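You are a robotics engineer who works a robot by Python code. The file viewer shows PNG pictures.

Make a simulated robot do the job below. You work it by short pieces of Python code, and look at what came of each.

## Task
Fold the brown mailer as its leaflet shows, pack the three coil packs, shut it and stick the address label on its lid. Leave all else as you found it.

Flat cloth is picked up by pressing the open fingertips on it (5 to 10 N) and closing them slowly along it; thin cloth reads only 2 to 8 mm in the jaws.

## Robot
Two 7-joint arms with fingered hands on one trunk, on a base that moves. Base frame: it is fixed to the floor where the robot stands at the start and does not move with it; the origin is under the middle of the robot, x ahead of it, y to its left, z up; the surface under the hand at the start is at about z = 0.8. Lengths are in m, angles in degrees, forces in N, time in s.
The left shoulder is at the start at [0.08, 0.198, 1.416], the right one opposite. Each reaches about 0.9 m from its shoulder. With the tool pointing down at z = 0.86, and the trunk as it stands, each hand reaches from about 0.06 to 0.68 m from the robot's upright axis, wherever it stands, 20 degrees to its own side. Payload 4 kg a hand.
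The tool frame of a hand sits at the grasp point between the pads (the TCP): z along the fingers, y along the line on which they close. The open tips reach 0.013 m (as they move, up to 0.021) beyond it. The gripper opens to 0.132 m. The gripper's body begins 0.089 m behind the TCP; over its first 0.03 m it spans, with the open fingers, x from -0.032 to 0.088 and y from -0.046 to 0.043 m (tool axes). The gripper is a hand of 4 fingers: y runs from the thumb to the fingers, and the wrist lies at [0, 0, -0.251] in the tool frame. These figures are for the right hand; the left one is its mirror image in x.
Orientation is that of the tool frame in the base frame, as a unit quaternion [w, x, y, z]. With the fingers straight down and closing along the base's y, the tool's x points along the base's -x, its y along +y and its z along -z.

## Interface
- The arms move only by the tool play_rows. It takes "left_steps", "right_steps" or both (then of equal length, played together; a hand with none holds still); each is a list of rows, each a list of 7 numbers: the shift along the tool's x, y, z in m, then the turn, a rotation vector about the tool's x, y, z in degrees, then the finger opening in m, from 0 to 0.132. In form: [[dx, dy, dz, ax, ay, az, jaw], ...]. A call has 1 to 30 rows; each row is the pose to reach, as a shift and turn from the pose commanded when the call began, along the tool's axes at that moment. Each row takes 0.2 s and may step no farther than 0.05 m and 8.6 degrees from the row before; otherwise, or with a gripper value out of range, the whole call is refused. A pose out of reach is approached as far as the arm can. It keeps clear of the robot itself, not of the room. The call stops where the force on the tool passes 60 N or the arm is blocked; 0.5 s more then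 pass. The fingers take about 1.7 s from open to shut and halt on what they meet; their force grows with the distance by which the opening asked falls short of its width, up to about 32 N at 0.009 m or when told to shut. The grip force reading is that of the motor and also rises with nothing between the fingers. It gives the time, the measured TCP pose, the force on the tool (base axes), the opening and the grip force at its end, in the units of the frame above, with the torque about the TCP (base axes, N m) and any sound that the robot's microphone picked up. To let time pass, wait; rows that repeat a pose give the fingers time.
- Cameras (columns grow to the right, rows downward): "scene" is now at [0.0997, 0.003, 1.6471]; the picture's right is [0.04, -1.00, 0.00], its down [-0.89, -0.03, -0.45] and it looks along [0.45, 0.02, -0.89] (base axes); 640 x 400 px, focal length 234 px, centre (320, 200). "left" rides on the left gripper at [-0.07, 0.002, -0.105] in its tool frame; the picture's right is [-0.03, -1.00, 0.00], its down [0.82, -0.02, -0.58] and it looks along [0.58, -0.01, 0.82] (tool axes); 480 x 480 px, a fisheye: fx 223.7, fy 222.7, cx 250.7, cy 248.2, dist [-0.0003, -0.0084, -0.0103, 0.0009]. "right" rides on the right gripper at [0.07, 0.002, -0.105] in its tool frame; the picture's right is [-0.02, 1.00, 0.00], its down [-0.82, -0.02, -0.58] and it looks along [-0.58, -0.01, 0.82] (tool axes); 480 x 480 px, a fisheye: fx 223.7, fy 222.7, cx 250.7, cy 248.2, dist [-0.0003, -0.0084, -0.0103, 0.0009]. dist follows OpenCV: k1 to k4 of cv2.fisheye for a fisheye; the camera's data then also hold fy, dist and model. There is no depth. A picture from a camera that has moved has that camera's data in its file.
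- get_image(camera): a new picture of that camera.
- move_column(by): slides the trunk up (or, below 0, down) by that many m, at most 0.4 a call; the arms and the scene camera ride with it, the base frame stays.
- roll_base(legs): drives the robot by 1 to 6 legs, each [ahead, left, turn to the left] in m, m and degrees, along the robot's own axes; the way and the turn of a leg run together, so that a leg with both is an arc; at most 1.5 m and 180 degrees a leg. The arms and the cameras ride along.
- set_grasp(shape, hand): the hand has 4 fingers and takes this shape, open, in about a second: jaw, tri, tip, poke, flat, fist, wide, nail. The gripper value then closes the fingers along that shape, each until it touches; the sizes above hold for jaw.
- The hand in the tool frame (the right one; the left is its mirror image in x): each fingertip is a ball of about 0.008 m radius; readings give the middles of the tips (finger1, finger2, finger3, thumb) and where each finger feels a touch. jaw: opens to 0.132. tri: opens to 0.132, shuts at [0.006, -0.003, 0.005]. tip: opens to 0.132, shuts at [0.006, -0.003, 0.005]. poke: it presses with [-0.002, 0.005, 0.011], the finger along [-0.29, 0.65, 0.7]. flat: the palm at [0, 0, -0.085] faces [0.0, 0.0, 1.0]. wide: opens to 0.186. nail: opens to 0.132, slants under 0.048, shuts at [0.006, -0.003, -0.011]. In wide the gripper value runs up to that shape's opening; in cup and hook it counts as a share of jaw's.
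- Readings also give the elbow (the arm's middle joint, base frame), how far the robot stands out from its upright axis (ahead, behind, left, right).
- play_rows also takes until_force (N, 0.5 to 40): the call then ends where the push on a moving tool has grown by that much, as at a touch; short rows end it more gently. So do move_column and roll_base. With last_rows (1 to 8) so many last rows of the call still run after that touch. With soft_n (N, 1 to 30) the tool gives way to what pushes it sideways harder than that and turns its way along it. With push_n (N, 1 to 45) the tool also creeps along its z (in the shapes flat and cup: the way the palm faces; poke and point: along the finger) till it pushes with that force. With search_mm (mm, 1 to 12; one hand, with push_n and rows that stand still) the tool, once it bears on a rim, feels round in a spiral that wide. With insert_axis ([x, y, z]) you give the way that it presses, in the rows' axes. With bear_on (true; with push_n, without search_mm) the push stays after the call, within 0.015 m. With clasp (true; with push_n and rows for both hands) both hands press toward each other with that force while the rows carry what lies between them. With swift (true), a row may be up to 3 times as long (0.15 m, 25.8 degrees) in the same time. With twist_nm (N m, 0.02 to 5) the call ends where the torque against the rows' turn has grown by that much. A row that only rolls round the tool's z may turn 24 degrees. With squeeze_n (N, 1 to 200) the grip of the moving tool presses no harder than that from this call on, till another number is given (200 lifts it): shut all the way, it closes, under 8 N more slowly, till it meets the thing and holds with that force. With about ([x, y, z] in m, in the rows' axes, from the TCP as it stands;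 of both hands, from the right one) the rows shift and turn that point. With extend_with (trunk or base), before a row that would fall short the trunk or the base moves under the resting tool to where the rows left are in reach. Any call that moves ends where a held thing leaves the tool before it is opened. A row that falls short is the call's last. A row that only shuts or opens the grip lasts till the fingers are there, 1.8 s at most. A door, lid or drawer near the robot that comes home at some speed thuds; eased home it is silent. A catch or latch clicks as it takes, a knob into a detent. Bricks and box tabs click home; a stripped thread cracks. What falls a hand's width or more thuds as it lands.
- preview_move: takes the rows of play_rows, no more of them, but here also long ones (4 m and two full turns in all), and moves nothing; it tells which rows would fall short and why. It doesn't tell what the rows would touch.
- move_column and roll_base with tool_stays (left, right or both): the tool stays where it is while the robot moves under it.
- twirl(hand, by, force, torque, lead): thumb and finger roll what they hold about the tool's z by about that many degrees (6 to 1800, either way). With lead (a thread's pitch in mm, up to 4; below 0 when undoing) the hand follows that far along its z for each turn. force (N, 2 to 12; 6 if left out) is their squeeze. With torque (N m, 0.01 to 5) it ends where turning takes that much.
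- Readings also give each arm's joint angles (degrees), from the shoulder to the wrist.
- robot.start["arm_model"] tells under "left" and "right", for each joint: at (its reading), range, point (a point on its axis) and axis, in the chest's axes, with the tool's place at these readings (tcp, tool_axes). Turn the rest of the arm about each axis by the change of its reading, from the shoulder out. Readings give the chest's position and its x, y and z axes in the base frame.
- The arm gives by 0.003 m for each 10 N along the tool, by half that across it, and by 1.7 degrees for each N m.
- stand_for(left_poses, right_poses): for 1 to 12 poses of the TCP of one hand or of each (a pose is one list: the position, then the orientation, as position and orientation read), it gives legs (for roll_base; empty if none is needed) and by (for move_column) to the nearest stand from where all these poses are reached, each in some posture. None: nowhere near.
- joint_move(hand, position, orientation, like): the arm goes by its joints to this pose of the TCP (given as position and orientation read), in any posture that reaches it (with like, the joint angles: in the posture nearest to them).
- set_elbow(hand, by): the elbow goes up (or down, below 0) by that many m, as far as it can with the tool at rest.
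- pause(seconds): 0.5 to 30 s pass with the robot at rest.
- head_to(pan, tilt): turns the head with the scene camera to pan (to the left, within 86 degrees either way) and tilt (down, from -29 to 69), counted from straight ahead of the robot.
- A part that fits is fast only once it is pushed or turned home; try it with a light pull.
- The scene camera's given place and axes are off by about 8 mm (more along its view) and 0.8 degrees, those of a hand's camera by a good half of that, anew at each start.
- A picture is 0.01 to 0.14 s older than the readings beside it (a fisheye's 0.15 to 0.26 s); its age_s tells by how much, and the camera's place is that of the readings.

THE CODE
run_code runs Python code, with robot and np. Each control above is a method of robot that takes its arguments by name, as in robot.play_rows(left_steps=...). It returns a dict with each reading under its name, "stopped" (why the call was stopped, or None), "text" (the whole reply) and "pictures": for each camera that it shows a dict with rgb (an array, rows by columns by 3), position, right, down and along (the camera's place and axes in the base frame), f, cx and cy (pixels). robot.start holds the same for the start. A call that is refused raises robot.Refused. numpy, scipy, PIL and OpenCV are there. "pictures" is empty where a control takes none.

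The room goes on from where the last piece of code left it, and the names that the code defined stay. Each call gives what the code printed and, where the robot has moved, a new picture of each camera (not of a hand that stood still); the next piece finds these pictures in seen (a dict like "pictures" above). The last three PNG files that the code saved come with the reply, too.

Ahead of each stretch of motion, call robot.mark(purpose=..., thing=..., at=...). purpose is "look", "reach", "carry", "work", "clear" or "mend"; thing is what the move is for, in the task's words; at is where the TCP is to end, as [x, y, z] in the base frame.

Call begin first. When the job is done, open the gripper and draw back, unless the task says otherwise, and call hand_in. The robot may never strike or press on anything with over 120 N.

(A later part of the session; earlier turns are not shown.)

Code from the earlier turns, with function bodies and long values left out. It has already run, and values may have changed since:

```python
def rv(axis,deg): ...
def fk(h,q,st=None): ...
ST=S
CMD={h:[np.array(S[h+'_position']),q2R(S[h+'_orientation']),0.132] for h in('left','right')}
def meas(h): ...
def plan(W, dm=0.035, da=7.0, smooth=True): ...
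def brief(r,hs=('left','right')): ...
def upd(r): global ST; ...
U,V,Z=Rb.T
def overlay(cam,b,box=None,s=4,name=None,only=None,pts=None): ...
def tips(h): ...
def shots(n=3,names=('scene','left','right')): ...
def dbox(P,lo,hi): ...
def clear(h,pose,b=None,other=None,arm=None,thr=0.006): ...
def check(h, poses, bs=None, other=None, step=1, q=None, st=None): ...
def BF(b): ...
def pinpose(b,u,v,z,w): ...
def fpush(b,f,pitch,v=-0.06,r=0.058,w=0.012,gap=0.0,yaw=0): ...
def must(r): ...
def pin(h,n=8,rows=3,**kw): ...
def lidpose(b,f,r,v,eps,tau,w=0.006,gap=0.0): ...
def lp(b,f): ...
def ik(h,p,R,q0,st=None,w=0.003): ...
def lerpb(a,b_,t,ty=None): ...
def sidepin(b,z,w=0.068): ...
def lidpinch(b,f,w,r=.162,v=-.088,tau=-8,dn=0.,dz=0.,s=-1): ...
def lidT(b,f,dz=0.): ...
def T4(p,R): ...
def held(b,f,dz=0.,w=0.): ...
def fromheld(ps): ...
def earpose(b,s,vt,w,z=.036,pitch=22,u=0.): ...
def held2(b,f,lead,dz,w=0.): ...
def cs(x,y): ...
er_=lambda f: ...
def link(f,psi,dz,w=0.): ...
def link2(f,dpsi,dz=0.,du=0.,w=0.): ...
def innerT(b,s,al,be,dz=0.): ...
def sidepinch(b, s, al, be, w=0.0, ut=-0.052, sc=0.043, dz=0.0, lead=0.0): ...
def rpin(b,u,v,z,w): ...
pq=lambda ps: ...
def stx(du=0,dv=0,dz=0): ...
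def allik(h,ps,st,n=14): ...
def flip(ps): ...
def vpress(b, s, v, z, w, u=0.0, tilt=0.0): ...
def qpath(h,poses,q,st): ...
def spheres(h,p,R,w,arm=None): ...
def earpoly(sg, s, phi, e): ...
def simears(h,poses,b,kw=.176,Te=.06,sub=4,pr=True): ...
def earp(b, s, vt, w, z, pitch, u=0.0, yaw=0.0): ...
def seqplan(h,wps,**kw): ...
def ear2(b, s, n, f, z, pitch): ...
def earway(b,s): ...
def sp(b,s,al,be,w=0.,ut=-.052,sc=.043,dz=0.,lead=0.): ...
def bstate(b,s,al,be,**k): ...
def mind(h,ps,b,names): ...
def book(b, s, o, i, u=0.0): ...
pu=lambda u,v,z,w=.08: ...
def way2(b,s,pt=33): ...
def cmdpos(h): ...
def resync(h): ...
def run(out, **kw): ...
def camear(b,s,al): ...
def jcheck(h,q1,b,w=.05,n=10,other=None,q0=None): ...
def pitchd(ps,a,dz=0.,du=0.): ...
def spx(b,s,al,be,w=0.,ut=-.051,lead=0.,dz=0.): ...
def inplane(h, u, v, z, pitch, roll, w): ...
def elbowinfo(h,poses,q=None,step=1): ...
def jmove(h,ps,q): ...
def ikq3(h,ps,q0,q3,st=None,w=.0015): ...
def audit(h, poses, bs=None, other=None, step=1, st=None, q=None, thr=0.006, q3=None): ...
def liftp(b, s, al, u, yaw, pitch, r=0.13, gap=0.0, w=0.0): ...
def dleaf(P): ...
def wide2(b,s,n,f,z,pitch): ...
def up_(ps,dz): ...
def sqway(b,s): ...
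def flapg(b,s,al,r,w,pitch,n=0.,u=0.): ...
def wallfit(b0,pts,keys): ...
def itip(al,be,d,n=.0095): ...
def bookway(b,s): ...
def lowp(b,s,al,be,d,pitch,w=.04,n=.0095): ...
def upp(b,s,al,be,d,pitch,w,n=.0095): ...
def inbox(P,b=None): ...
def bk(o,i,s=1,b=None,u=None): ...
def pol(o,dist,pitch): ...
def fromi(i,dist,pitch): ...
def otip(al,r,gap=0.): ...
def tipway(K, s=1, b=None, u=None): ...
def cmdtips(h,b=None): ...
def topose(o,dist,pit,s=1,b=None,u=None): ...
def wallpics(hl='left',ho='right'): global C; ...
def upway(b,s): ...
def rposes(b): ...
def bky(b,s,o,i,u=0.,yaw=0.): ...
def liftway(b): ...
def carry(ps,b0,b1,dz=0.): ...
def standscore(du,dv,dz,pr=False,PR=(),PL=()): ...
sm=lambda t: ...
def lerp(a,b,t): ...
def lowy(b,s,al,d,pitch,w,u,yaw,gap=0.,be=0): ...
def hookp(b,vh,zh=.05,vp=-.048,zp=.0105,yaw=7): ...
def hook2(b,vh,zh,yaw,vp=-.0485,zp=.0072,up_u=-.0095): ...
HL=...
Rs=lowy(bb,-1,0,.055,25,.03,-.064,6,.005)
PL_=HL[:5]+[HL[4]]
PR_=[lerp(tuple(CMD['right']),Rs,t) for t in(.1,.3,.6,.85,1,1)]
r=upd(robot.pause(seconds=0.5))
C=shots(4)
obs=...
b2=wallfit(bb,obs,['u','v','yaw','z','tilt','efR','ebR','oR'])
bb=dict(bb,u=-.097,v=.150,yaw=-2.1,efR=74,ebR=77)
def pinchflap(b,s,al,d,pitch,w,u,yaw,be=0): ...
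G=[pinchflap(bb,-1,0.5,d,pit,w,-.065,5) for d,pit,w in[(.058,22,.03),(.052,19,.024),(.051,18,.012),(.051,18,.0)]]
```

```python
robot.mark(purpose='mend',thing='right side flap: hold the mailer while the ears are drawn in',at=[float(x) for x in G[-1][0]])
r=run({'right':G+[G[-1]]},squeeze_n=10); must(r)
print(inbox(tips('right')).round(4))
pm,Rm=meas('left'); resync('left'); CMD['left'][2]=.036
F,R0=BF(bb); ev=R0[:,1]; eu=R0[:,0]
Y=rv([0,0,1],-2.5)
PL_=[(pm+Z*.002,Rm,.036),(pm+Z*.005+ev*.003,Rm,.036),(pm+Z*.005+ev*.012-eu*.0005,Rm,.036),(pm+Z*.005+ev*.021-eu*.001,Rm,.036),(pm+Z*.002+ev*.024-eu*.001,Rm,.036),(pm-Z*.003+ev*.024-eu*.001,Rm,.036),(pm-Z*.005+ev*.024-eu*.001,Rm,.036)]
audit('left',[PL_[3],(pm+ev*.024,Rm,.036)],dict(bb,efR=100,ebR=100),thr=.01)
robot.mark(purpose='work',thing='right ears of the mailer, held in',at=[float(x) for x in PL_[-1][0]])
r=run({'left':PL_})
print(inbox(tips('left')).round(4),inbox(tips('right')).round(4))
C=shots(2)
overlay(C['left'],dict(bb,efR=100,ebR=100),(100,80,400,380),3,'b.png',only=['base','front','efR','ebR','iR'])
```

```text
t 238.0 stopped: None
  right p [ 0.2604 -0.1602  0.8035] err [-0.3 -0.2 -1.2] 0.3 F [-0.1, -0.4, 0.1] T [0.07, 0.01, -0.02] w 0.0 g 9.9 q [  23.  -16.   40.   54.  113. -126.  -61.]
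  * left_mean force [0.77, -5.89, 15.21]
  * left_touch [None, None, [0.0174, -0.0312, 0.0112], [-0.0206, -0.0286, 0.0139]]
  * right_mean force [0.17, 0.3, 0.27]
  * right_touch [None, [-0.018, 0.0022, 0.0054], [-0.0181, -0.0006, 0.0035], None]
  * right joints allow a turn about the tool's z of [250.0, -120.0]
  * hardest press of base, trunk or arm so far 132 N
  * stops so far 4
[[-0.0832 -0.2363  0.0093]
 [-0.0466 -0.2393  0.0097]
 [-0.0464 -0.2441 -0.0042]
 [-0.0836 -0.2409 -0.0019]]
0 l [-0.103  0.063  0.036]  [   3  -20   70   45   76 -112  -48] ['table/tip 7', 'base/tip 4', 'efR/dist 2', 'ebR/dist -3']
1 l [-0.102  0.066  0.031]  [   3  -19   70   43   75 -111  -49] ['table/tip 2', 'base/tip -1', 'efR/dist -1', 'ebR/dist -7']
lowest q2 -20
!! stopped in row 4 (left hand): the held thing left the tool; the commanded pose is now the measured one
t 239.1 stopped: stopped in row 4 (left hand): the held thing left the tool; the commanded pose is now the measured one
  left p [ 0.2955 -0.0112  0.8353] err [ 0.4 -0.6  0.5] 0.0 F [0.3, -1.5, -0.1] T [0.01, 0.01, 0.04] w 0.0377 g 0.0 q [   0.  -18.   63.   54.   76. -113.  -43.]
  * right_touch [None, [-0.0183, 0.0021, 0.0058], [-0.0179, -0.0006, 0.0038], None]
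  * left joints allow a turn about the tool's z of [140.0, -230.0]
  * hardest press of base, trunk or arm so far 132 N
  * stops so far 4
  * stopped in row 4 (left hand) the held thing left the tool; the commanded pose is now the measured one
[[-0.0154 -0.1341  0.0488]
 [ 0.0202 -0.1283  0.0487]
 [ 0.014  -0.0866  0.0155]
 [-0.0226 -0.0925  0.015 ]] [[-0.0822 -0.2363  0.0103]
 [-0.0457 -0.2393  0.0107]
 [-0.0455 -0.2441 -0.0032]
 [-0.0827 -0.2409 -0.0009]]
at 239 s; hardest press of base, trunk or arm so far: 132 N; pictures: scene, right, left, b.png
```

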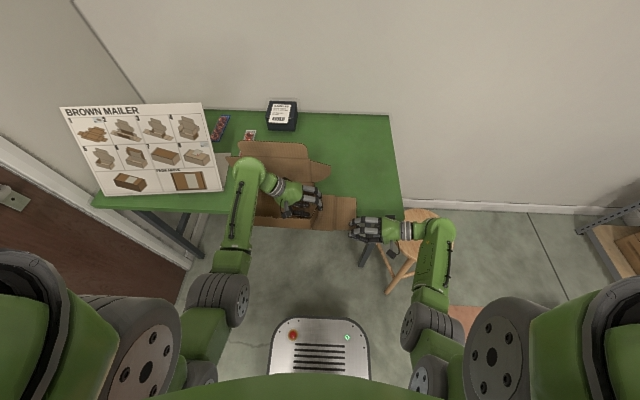

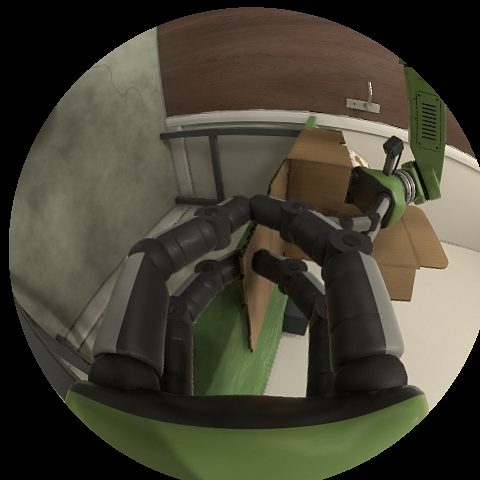

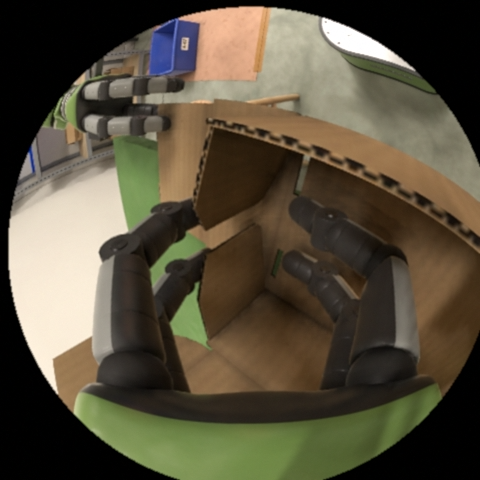

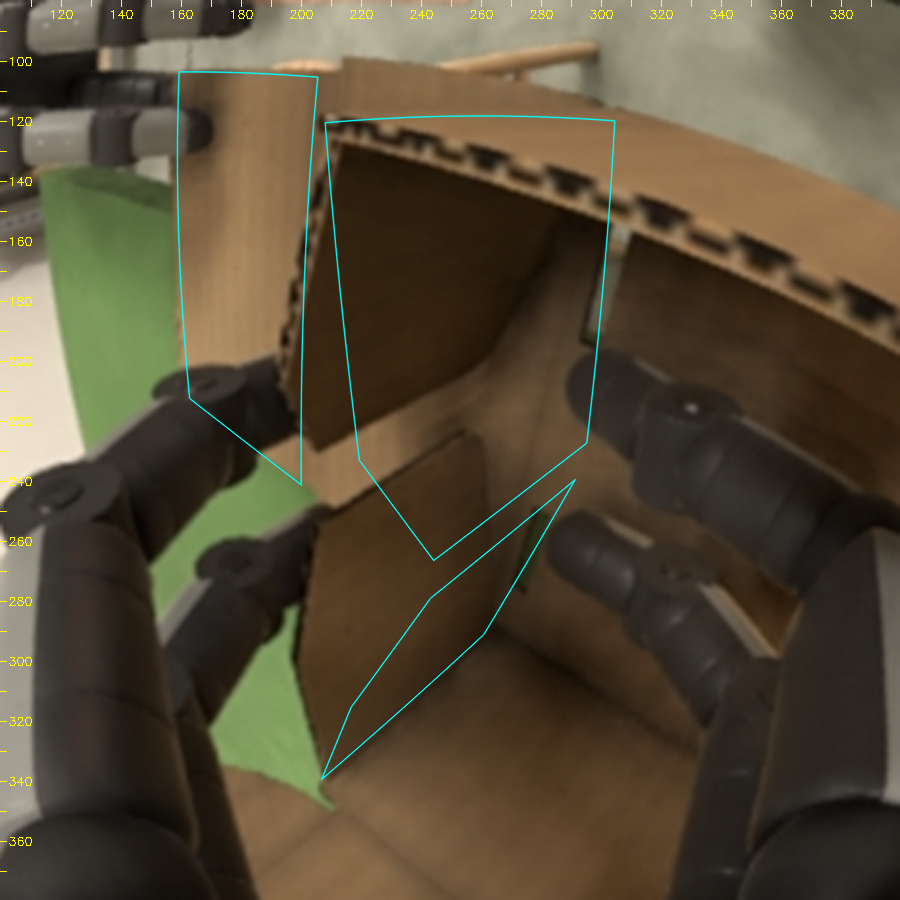

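```python
pm,Rm=meas('left'); CMD['left'][2]=.036
PL_=[(pm+ev*.004,Rm,.036),(pm+ev*.012-eu*.001,Rm,.036),(pm+ev*.020-eu*.002,Rm,.036),(pm+ev*.024-eu*.002-Z*.002,Rm,.036),(pm+ev*.024-eu*.002-Z*.006,Rm,.036),(pm+ev*.024-eu*.002-Z*.0085,Rm,.036)]
r=run({'left':PL_})
print(inbox(tips('left')).round(4),inbox(tips('right')).round(4))
C=shots(2)
overlay(C['left'],dict(bb,efR=100,ebR=100),(100,80,400,380),3,'b.png',only=['base','front','efR','ebR','iR'])
```

```text
t 241.0 stopped: None
  left p [0.2889 0.0123 0.8289] err [0.1 0.4 2.1] 0.2 F [-1.9, 1.1, 7.8] T [0.14, 0.12, -0.03] w 0.0359 g 0.1 q [   4.  -17.   62.   53.   77. -115.  -45.]
  * left_touch [[-0.0178, 0.0211, -0.0003], [0.0229, 0.0354, -0.016], [0.0187, -0.0286, 0.0102], [-0.0203, -0.0246, 0.0123]]
  * right_touch [None, [-0.0178, 0.0034, 0.0057], [-0.0173, -0.001, 0.0034], None]
  * left joints allow a turn about the tool's z of [140.0, -230.0]
  * hardest press of base, trunk or arm so far 132 N
  * stops so far 4
[[-0.0178 -0.1079  0.0419]
 [ 0.0178 -0.1035  0.0401]
 [ 0.0127 -0.0631  0.0099]
 [-0.0237 -0.0693  0.011 ]] [[-0.0825 -0.2362  0.0102]
 [-0.0459 -0.2393  0.0107]
 [-0.0457 -0.2441 -0.0032]
 [-0.083  -0.2408 -0.0009]]
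at 241 s; hardest press of base, trunk or arm so far: 132 N; pictures: scene, left, b.png
```

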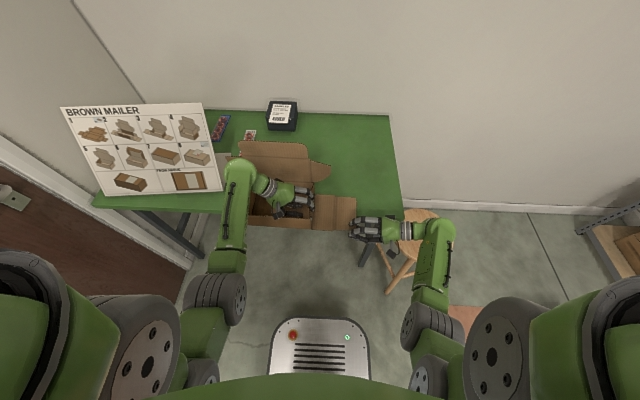

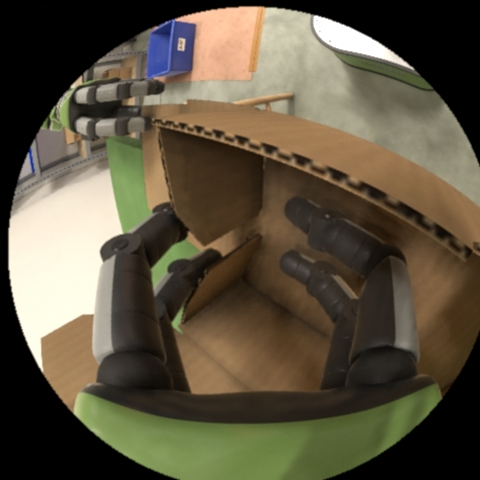

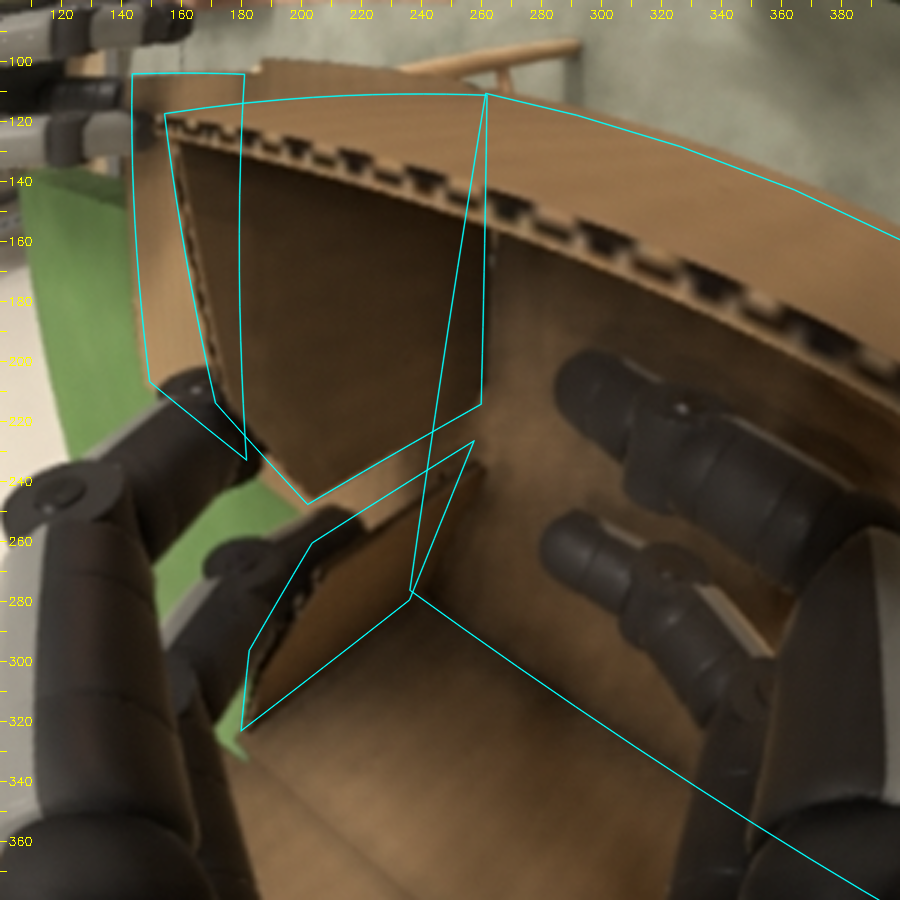

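```python
resync('right')
LR=[pinchflap(bb,-1,al,.051,pit,0.,-.0645,y) for al,pit,y in[(5,19,5),(13,21,5),(23,25,5),(34,30,4),(45,35,4),(56,40,3),(66,45,3),(74,49,3)]]
b2=dict(bb,efR=102,ebR=104)
audit('right',LR,[dict(b2,oR=a) for a in(5,13,23,34,45,56,66,74)],other=tuple(CMD['left']),thr=.01)
print(clear('left',(meas('left')[0],meas('left')[1],.036),dict(b2,oR=74),None,None,.015))
```

```text
0 r [-0.171 -0.092  0.015]  [  22  -25   70   26  108 -120  -72] ['iR/tip -2']
1 r [-0.171 -0.089  0.033]  [  22  -28   70   35  108 -122  -65] ['iR/tip -2']
2 r [-0.17  -0.082  0.055]  [  19  -32   70   47  106 -123  -57] ['iR/tip -2']
3 r [-0.17  -0.07   0.077]  [  16  -33   70   57  103 -124  -49] ['iR/tip -2']
4 r [-0.169 -0.054  0.097]  [  11  -34   70   65   99 -124  -41] ['iR/tip -2']
5 r [-0.168 -0.035  0.113]  [   6  -33   70   70   96 -126  -33] ['iR/tip -2']
6 r [-0.168 -0.015  0.125]  [   0  -32   70   73   91 -127  -26] ['iR/tip -2']
7 r [-0.167  0.003  0.131]  [  -5  -30   70   75   87 -128  -20] ['iR/tip -2']
lowest q2 -34
['table/tip 0', 'base/tip -3', 'efR/mid -2', 'ebR/dist -5', 'oR/tip 5', 'sR/mid 14']
at 241 s; hardest press of base, trunk or arm so far: 132 N; pictures: scene
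```

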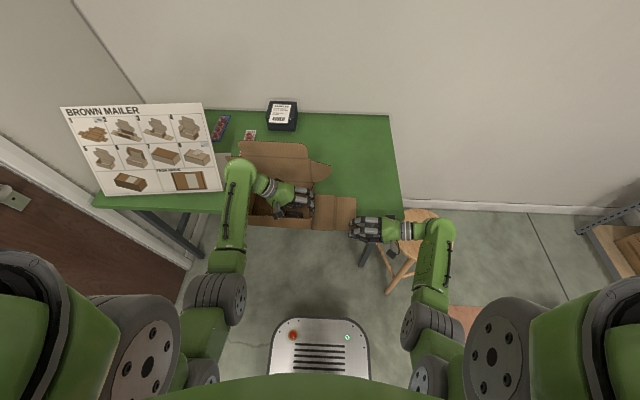

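```python
LR=[pinchflap(bb,-1,al,.051,pit,0.,-.0645,y) for al,pit,y in[(5,19,4.5),(13,21,3.5),(23,25,2.5),(34,30,1.5),(45,35,.5),(56,40,0),(66,45,0),(73,48,0)]]
audit('right',LR[3:6],None)
robot.mark(purpose='work',thing='right side wall of the mailer',at=[float(x) for x in LR[-1][0]])
r=run({'right':LR+[LR[-1]]})
print(inbox(tips('left')).round(4),inbox(tips('right')).round(4))
C=shots(2); b2=dict(b2,oR=73)
overlay(C['left'],b2,(20,60,400,400),3,'b.png',only=['base','front','efR','ebR','iR','oR'])
overlay(C['right'],b2,(60,60,440,400),3,'a.png',only=['base','front','efR','ebR','iR','oR'])
```

```text
0 r [-0.17  -0.071  0.077]  [  15  -31   70   54  105 -127  -48] []
1 r [-0.169 -0.055  0.097]  [  11  -31   70   62  102 -128  -40] []
2 r [-0.168 -0.036  0.113]  [   6  -31   70   67   98 -129  -33] []
lowest q2 -31
t 243.3 stopped: None
  right p [ 0.2451 -0.0721  0.9298] err [ 1.8 -2.6 -0.7] 0.7 F [-0.7, -5.0, -6.5] T [-0.1, 0.11, -0.06] w 0.0 g 9.9 q [  -4.  -27.   68.   74.   91. -132.  -19.]
  * left_touch [None, [0.02, 0.0207, 0.0015], [0.0177, -0.0335, 0.0115], [-0.0195, -0.0286, 0.0142]]
  * right_touch [None, [-0.0184, 0.0016, 0.0036], [-0.0179, -0.003, 0.0066], None]
  * right joints allow a turn about the tool's z of [200.0, -170.0]
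  * hardest press of base, trunk or arm so far 132 N
  * stops so far 4
[[-0.0167 -0.1061  0.0458]
 [ 0.0189 -0.1017  0.044 ]
 [ 0.0119 -0.0587  0.0112]
 [-0.023  -0.0641  0.0121]] [[-0.0813 -0.1464  0.1311]
 [-0.0453 -0.1479  0.13  ]
 [-0.0459 -0.1577  0.1202]
 [-0.0816 -0.156   0.1238]]
at 243 s; hardest press of base, trunk or arm so far: 132 N; pictures: scene, right, left, b.png, a.png
```

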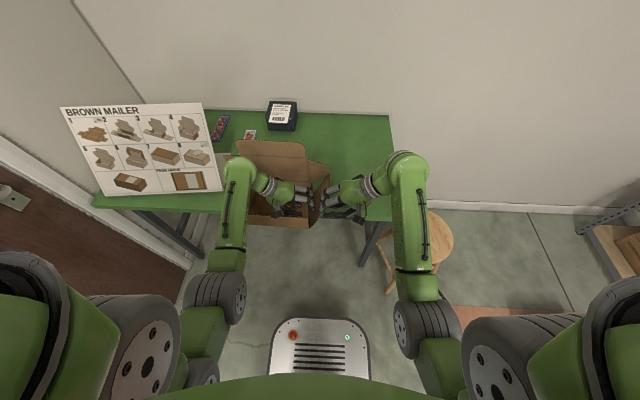

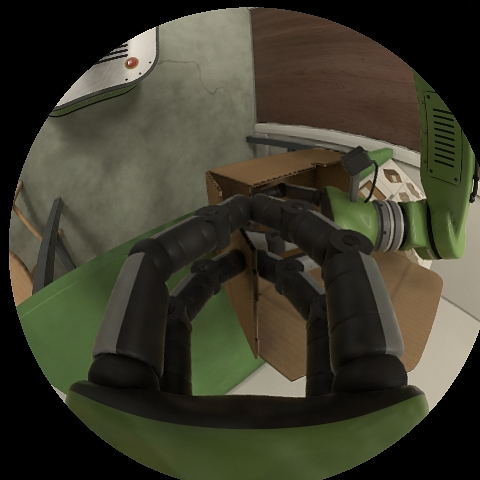

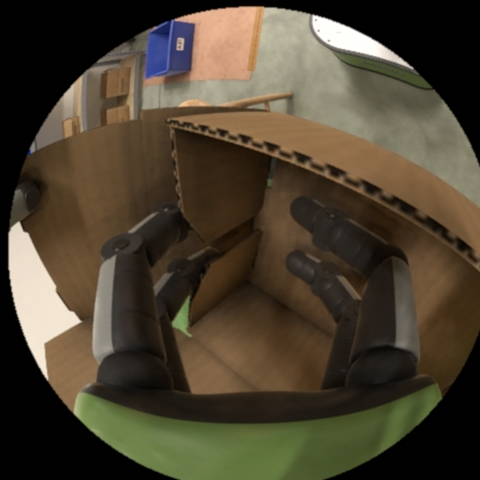

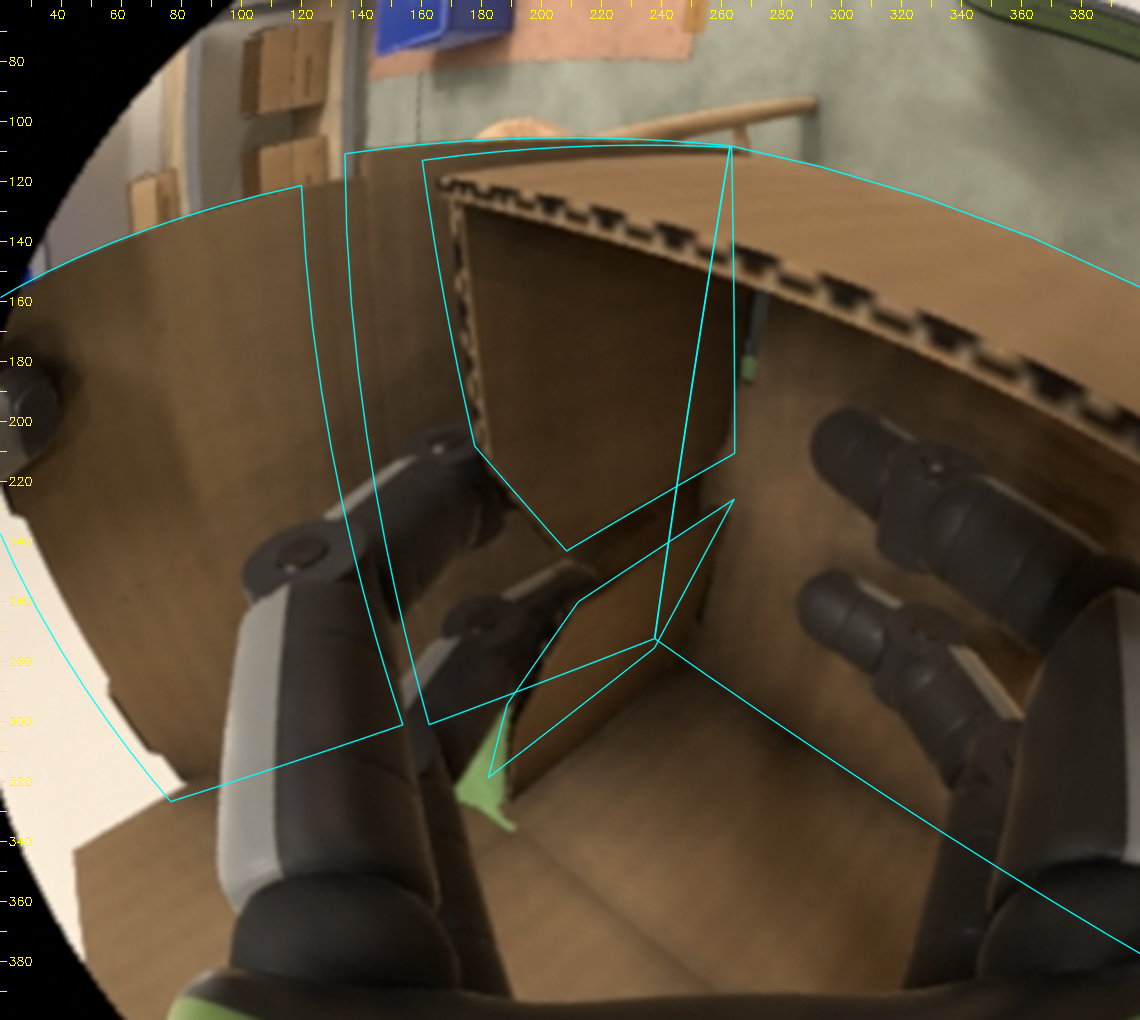

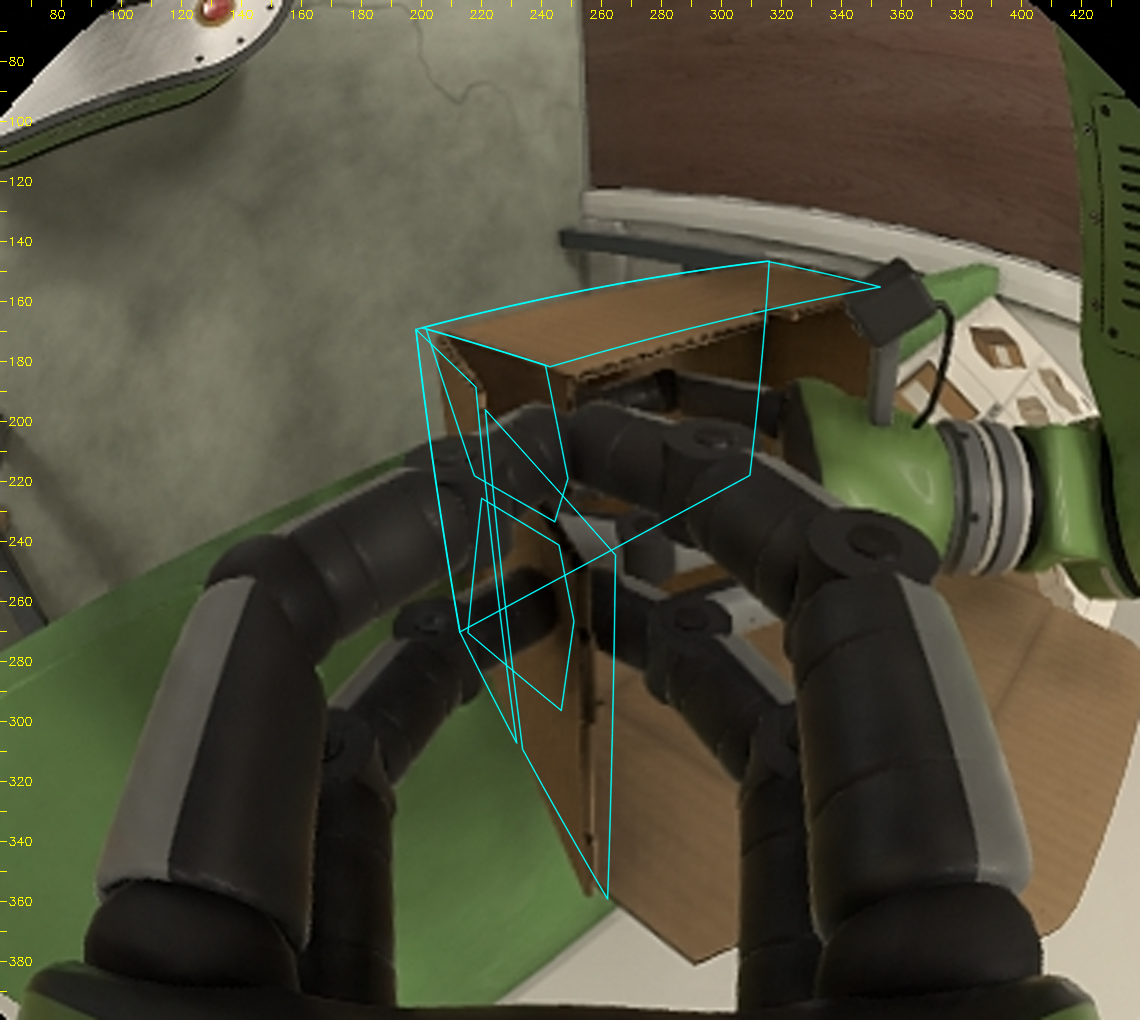

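```python
obs=[('left','front',1,166,120),('left','ebR',4,189,327),('left','base',1,245,281),('left','iR',2,80,320),('right','base',0,207,171),('right','front',1,249,186),('right','iR',2,257,358)]
b3=wallfit(dict(bb,efR=100,ebR=103,oR=73),obs,['u','v','yaw','z','oR','iR'])
bb=dict(bb,u=b3['u'],v=b3['v'],yaw=b3['yaw'])
print(inbox(tips('right')).round(4),inbox(tips('left')).round(4))
```

```text
[-0.4  1.5  0.5  0.6 -0.8 -1.7  0.7  2.  -2.1 -1.4  1.5 -3.8 -1.7  1. ] {'u': -0.0946, 'v': 0.1583, 'yaw': -1.899, 'z': 0.0024, 'oR': 74.5921, 'iR': -14.3673}
[[-0.0839 -0.1545  0.1311]
 [-0.0479 -0.1562  0.13  ]
 [-0.0485 -0.166   0.1202]
 [-0.0842 -0.1641  0.1238]] [[-0.0191 -0.1145  0.0458]
 [ 0.0164 -0.1102  0.044 ]
 [ 0.0097 -0.0671  0.0112]
 [-0.0253 -0.0724  0.0121]]
at 243 s; hardest press of base, trunk or arm so far: 132 N; pictures: none, as the robot has not moved
```

```python
bb=dict(bb,u=-.0955,v=.157,yaw=-1.9,efR=88,ebR=88,oR=45)
LR=[pinchflap(bb,-1,al,.0505,pit,0.,-.066,0) for al,pit in[(65,47),(56,44),(48,41),(45,40)]]
r=run({'right':LR}); must(r)
print(inbox(tips('left')).round(4),inbox(tips('right')).round(4))
pm,Rm=meas('left'); resync('left'); CMD['left'][2]=.036
F,R0=BF(bb); ev=R0[:,1]; eu=R0[:,0]
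WL=[(pm+Z*.004-ev*.002,Rm,.036),(pm+Z*.008-ev*.014,Rm,.036),(pm+Z*.03-ev*.02,Rm,.036),(pm+Z*.074-ev*.016,Rm,.036),bky(bb,1,(.045,.10),(-.005,.112),-.008,3),book(bb,1,(.130,.104),(.082,.106),-.008),book(bb,1,(.131,.07),(.085,.07),-.003),book(bb,1,(.128,.04),(.089,.04),0)]
out=plan({'left':WL},dm=.03,da=7.5); print(len(out['left']))
audit('left',out['left'],bb,other=tuple(CMD['right']),step=3,thr=.006)
```

```text
t 244.6 stopped: None
  right p [ 0.2557 -0.1155  0.9005] err [2.6 0.4 3.4] 0.3 F [-1.5, -1.4, 1.9] T [0.01, -0.03, -0.06] w 0.0 g 9.3 q [   7.  -27.   62.   71.  100. -132.  -32.]
  * left_touch [[-0.0181, 0.0209, 0.0002], [0.0193, 0.0208, 0.0004], [0.018, -0.0313, 0.0114], [-0.0179, -0.028, 0.0139]]
  * right_touch [None, [-0.0182, 0.0017, 0.004], [-0.0179, -0.0009, 0.0057], None]
  * right joints allow a turn about the tool's z of [140.0, -160.0]
  * hardest press of base, trunk or arm so far 132 N
  * stops so far 4
[[-0.0177 -0.1142  0.0432]
 [ 0.0169 -0.108   0.0432]
 [ 0.0113 -0.0674  0.0109]
 [-0.0252 -0.0734  0.0113]] [[-0.0816 -0.1982  0.103 ]
 [-0.0459 -0.1992  0.1029]
 [-0.0452 -0.208   0.0928]
 [-0.0817 -0.2067  0.0944]]
13
0 l [-0.103  0.053  0.044]  [   1  -20   70   47   75 -112  -45] ['ebR/dist 4']
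3 l [-0.103  0.065  0.107]  [   0  -16   70   57   82 -131  -27] []
6 l [-0.104  0.16   0.111]  [   4  -12   70   57   83 -153  -20] []
9 l [-0.101  0.255  0.11 ]  [  10   -8   70   54   74 -158  -30] []
12 l [-0.092  0.265  0.045]  [   8  -10   70   44   48 -131  -53] []
lowest q2 -20
at 245 s; hardest press of base, trunk or arm so far: 132 N; pictures: scene, right
```

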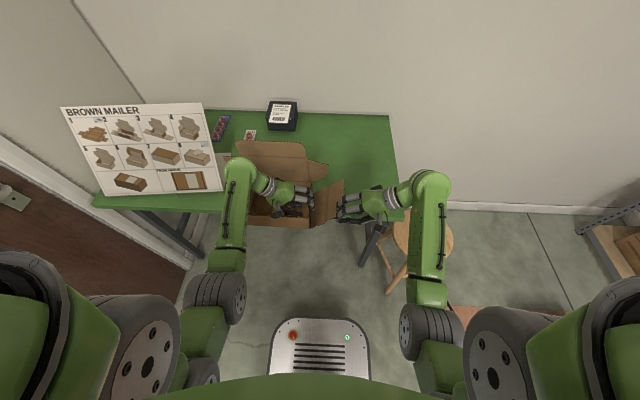

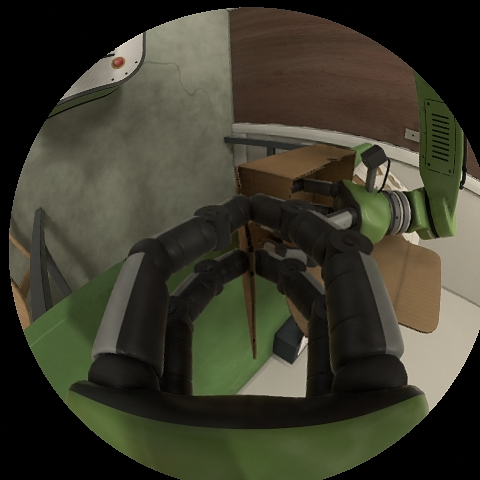

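```python
first=[(pm+Z*.005-ev*.001,Rm,.042),(pm+Z*.008-ev*.010,Rm,.042),(pm+Z*.012-ev*.017,Rm,.042),(pm+Z*.034-ev*.019,Rm,.042)]
keep=[x.copy() if hasattr(x,'copy') else x for x in CMD['left']]
CMD['left']=list(first[-1])
out=plan({'left':[(pm+Z*.074-ev*.014,Rm,.042),bky(bb,1,(.045,.10),(-.012,.112),-.008,3),book(bb,1,(.134,.100),(.084,.102),-.008)]},dm=.035,da=7.5)
CMD['left']=keep
out['left']=first+out['left']; print(len(out['left']))
audit('left',out['left'],bb,other=tuple(CMD['right']),step=30,thr=.006)
robot.mark(purpose='reach',thing='left wall of the mailer, to steady it',at=[float(x) for x in out['left'][-1][0]])
r=run(out)
C=shots(3)
overlay(C['left'],bb,(20,60,400,400),3,'b.png',only=['base','front','sL','iL','efR','ebR','iR','oR'])
overlay(C['scene'],bb,(210,120,380,240),6,'c.png',only=['base','front','lid','efR','ebR','iR','oR'])
```

```text
12
0 l [-0.102  0.069  0.036]  [   3  -19   70   45   76 -113  -47] ['table/tip 5', 'base/tip 2', 'efR/dist -5', 'ebR/dist -11']
1 l [-0.103  0.06   0.039]  [   2  -19   70   45   75 -112  -46] ['base/tip 5', 'efR/dist 4', 'ebR/dist -2']
11 l [-0.1    0.266  0.106]  [  10   -8   70   53   68 -155  -35] []
lowest q2 -20
t 247.5 stopped: None
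  left p [0.2461 0.2056 0.9028] err [-0.2 -0.1 -3.2] 0.5 F [-0.2, 0.3, 0.1] T [-0.02, 0.04, -0.03] w 0.0331 g 0.0 q [  10.  -11.   76.   48.   64. -150.  -40.]
  * right_touch [None, [-0.0182, 0.0021, 0.0044], [-0.0174, -0.0012, 0.0055], None]
  * left joints allow a turn about the tool's z of [140.0, -220.0]
  * hardest press of base, trunk or arm so far 132 N
  * stops so far 4
at 247 s; hardest press of base, trunk or arm so far: 132 N; pictures: scene, left, b.png, c.png
```

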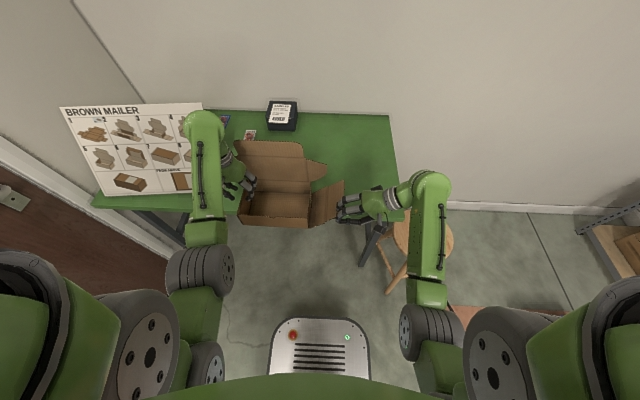

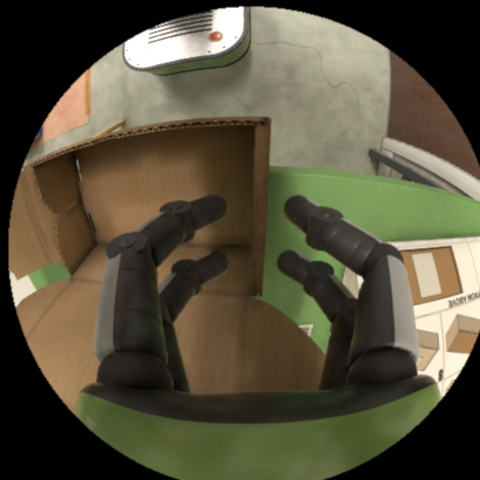

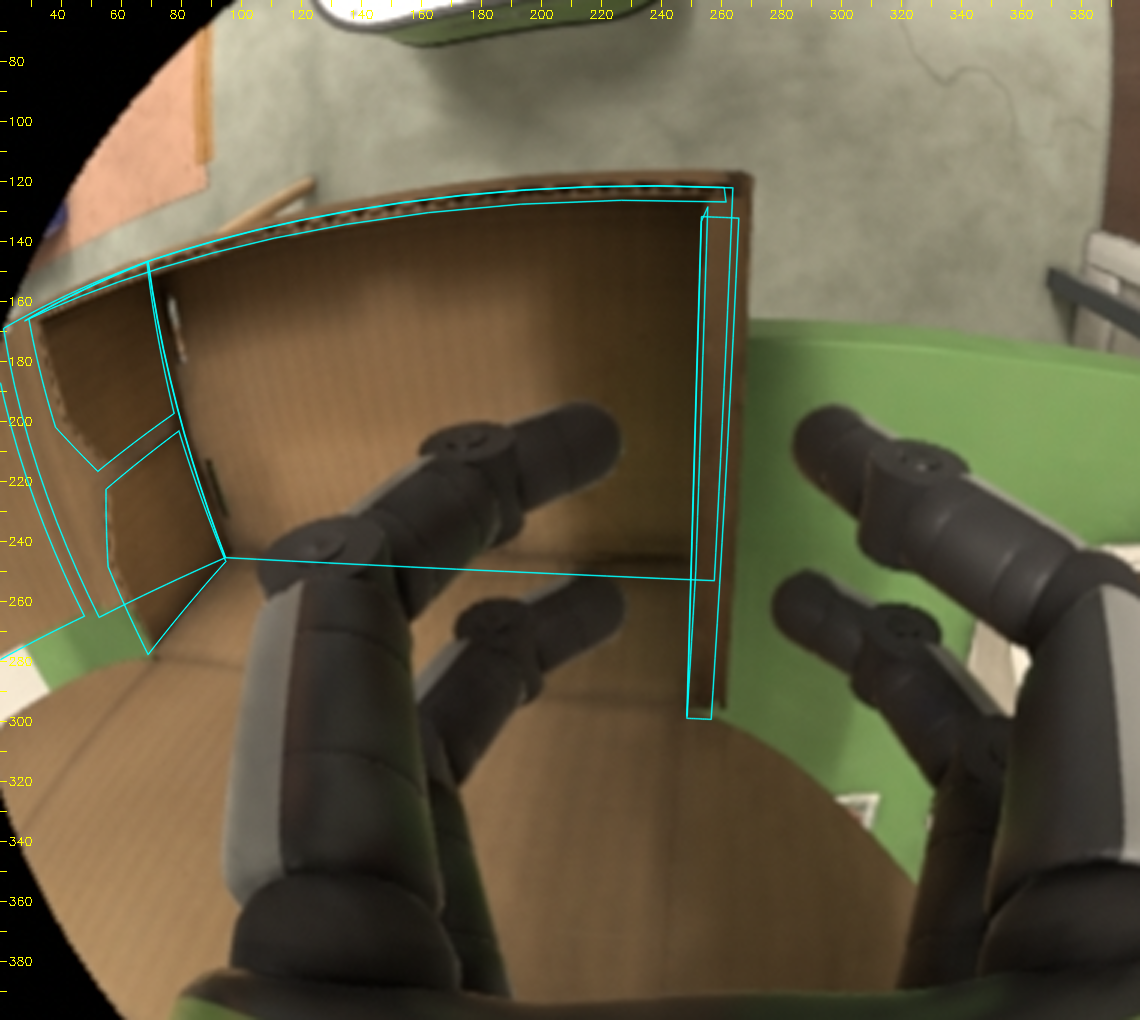

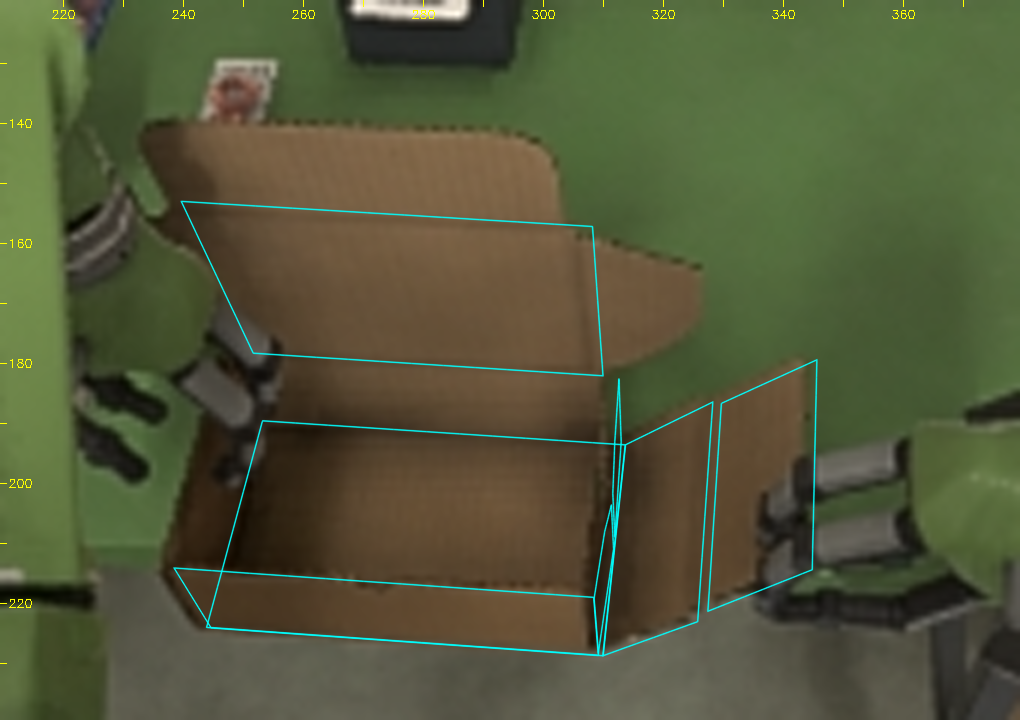

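```python
obs=[('left','oL',1,269,118),('left','sL',3,261,296),('left','front',1,34,166),('left','ebR',4,71,278),('left','base',1,96,245)]
b3=wallfit(bb,obs,['u','v','yaw'])
bb=dict(bb,u=-.098,v=.159,yaw=-1.9)
P=[book(bb,1,(.1085+h,z),(.1085-h,z),u) for h,z,u in[(.024,.078,-.005),(.0215,.055,-.002),(.0185,.040,0),(.014,.035,0),(.009,.035,0),(.009,.035,0)]]
audit('left',P[1:3],bb,thr=.004)
r=run({'left':P},squeeze_n=16)
print(inbox(tips('left')).round(4),inbox(tips('right')).round(4))
```

```text
[ 0.3  0.9  1.1 -0.5 -5.7 -0.3 -0.  -0.2  0.8  0.2] {'u': -0.098, 'v': 0.1603, 'yaw': -0.6874}
0 l [-0.096  0.268  0.06 ]  [   9  -13   76   42   49 -133  -52] []
1 l [-0.094  0.267  0.045]  [   9  -13   76   39   46 -128  -55] []
lowest q2 -13
t 249.6 stopped: None
  left p [0.2498 0.2086 0.8395] err [-1.6  0.6 -0.5] 0.5 F [0.5, 0.2, -0.1] T [0.02, 0.02, -0.05] w 0.0132 g 16.1 q [   9.   -9.   61.   55.   52. -137.  -49.]
  * left_mean force [-0.11, 0.71, 0.14]
  * left_touch [[-0.018, 0.0035, 0.0034], [0.0179, 0.0046, 0.0028], [0.0182, -0.006, 0.0026], [-0.019, -0.0051, 0.0028]]
  * right_mean force [0.13, -0.54, -0.27]
  * right_touch [None, [-0.0189, 0.0015, 0.0041], [-0.0182, -0.0005, 0.0063], None]
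  * left joints allow a turn about the tool's z of [140.0, -230.0]
  * hardest press of base, trunk or arm so far 132 N
  * stops so far 4
[[-0.0192  0.1009  0.0363]
 [ 0.0167  0.1004  0.0359]
 [ 0.0165  0.1204  0.0363]
 [-0.0201  0.1204  0.0368]] [[-0.0783 -0.1989  0.1003]
 [-0.0426 -0.1997  0.1   ]
 [-0.0419 -0.2085  0.0899]
 [-0.0784 -0.2074  0.0917]]
at 250 s; hardest press of base, trunk or arm so far: 132 N; pictures: scene, left
```

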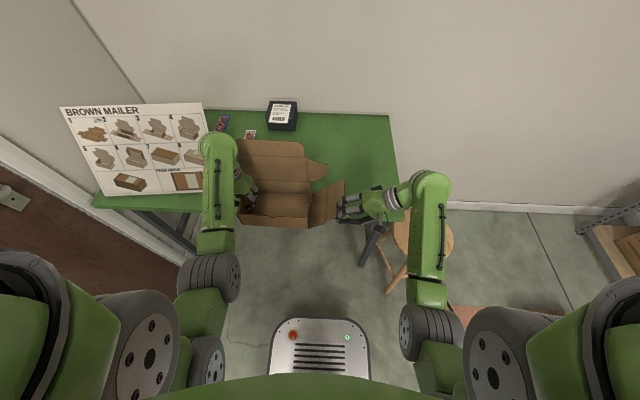

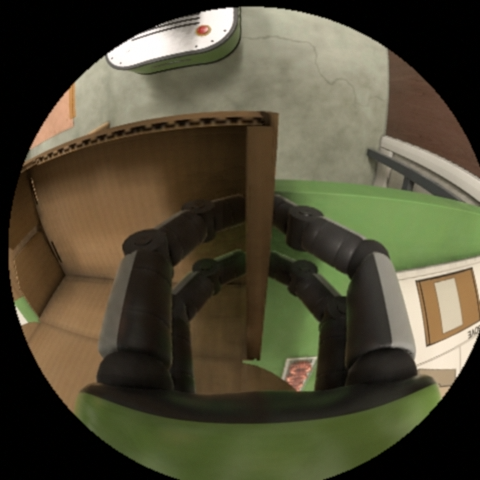

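```python
bb=dict(bb,v=.161,yaw=-1.6); resync('right'); CMD['right'][2]=0.
A=[pinchflap(bb,-1,al,d,pit,w,-.060,0) for al,d,pit,w in[(41,.052,38,.012),(36,.060,35,.025),(32,.074,32,.038),(29,.092,29,.05)]]
audit('right',A,[dict(bb,oR=a) for a in(41,34,31,31)],thr=.006)
robot.mark(purpose='reach',thing='right inner wall of the mailer, from outside',at=[float(x) for x in A[-1][0]])
r=run({'right':A})
C=shots(3)
overlay(C['right'],dict(bb,oR=32),(100,100,400,400),4,'a.png',only=['base','front','efR','ebR','iR','oR'])
```

```text
0 r [-0.164 -0.052  0.091]  [   9  -30   70   61   99 -128  -40] ['iR/tip 4']
1 r [-0.164 -0.066  0.087]  [  12  -30   70   58  103 -130  -43] []
2 r [-0.165 -0.083  0.086]  [  16  -28   70   54  107 -133  -44] []
3 r [-0.165 -0.103  0.088]  [  20  -26   70   50  113 -138  -44] []
lowest q2 -30
t 251.0 stopped: None
  right p [ 0.2688 -0.1694  0.8896] err [-0.  -0.5  2. ] 0.5 F [0.6, 0.9, 0.0] T [-0.02, 0.01, -0.01] w 0.0483 g 0.1 q [  20.  -23.   60.   60.  117. -141.  -38.]
  * left_touch [[-0.0179, 0.0047, 0.0039], [0.0186, 0.0039, 0.0031], [0.0175, -0.0059, 0.0033], [-0.0186, -0.0052, 0.0033]]
  * right joints allow a turn about the tool's z of [230.0, -150.0]
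  * hardest press of base, trunk or arm so far 132 N
  * stops so far 4
at 251 s; hardest press of base, trunk or arm so far: 132 N; pictures: scene, right, a.png
```

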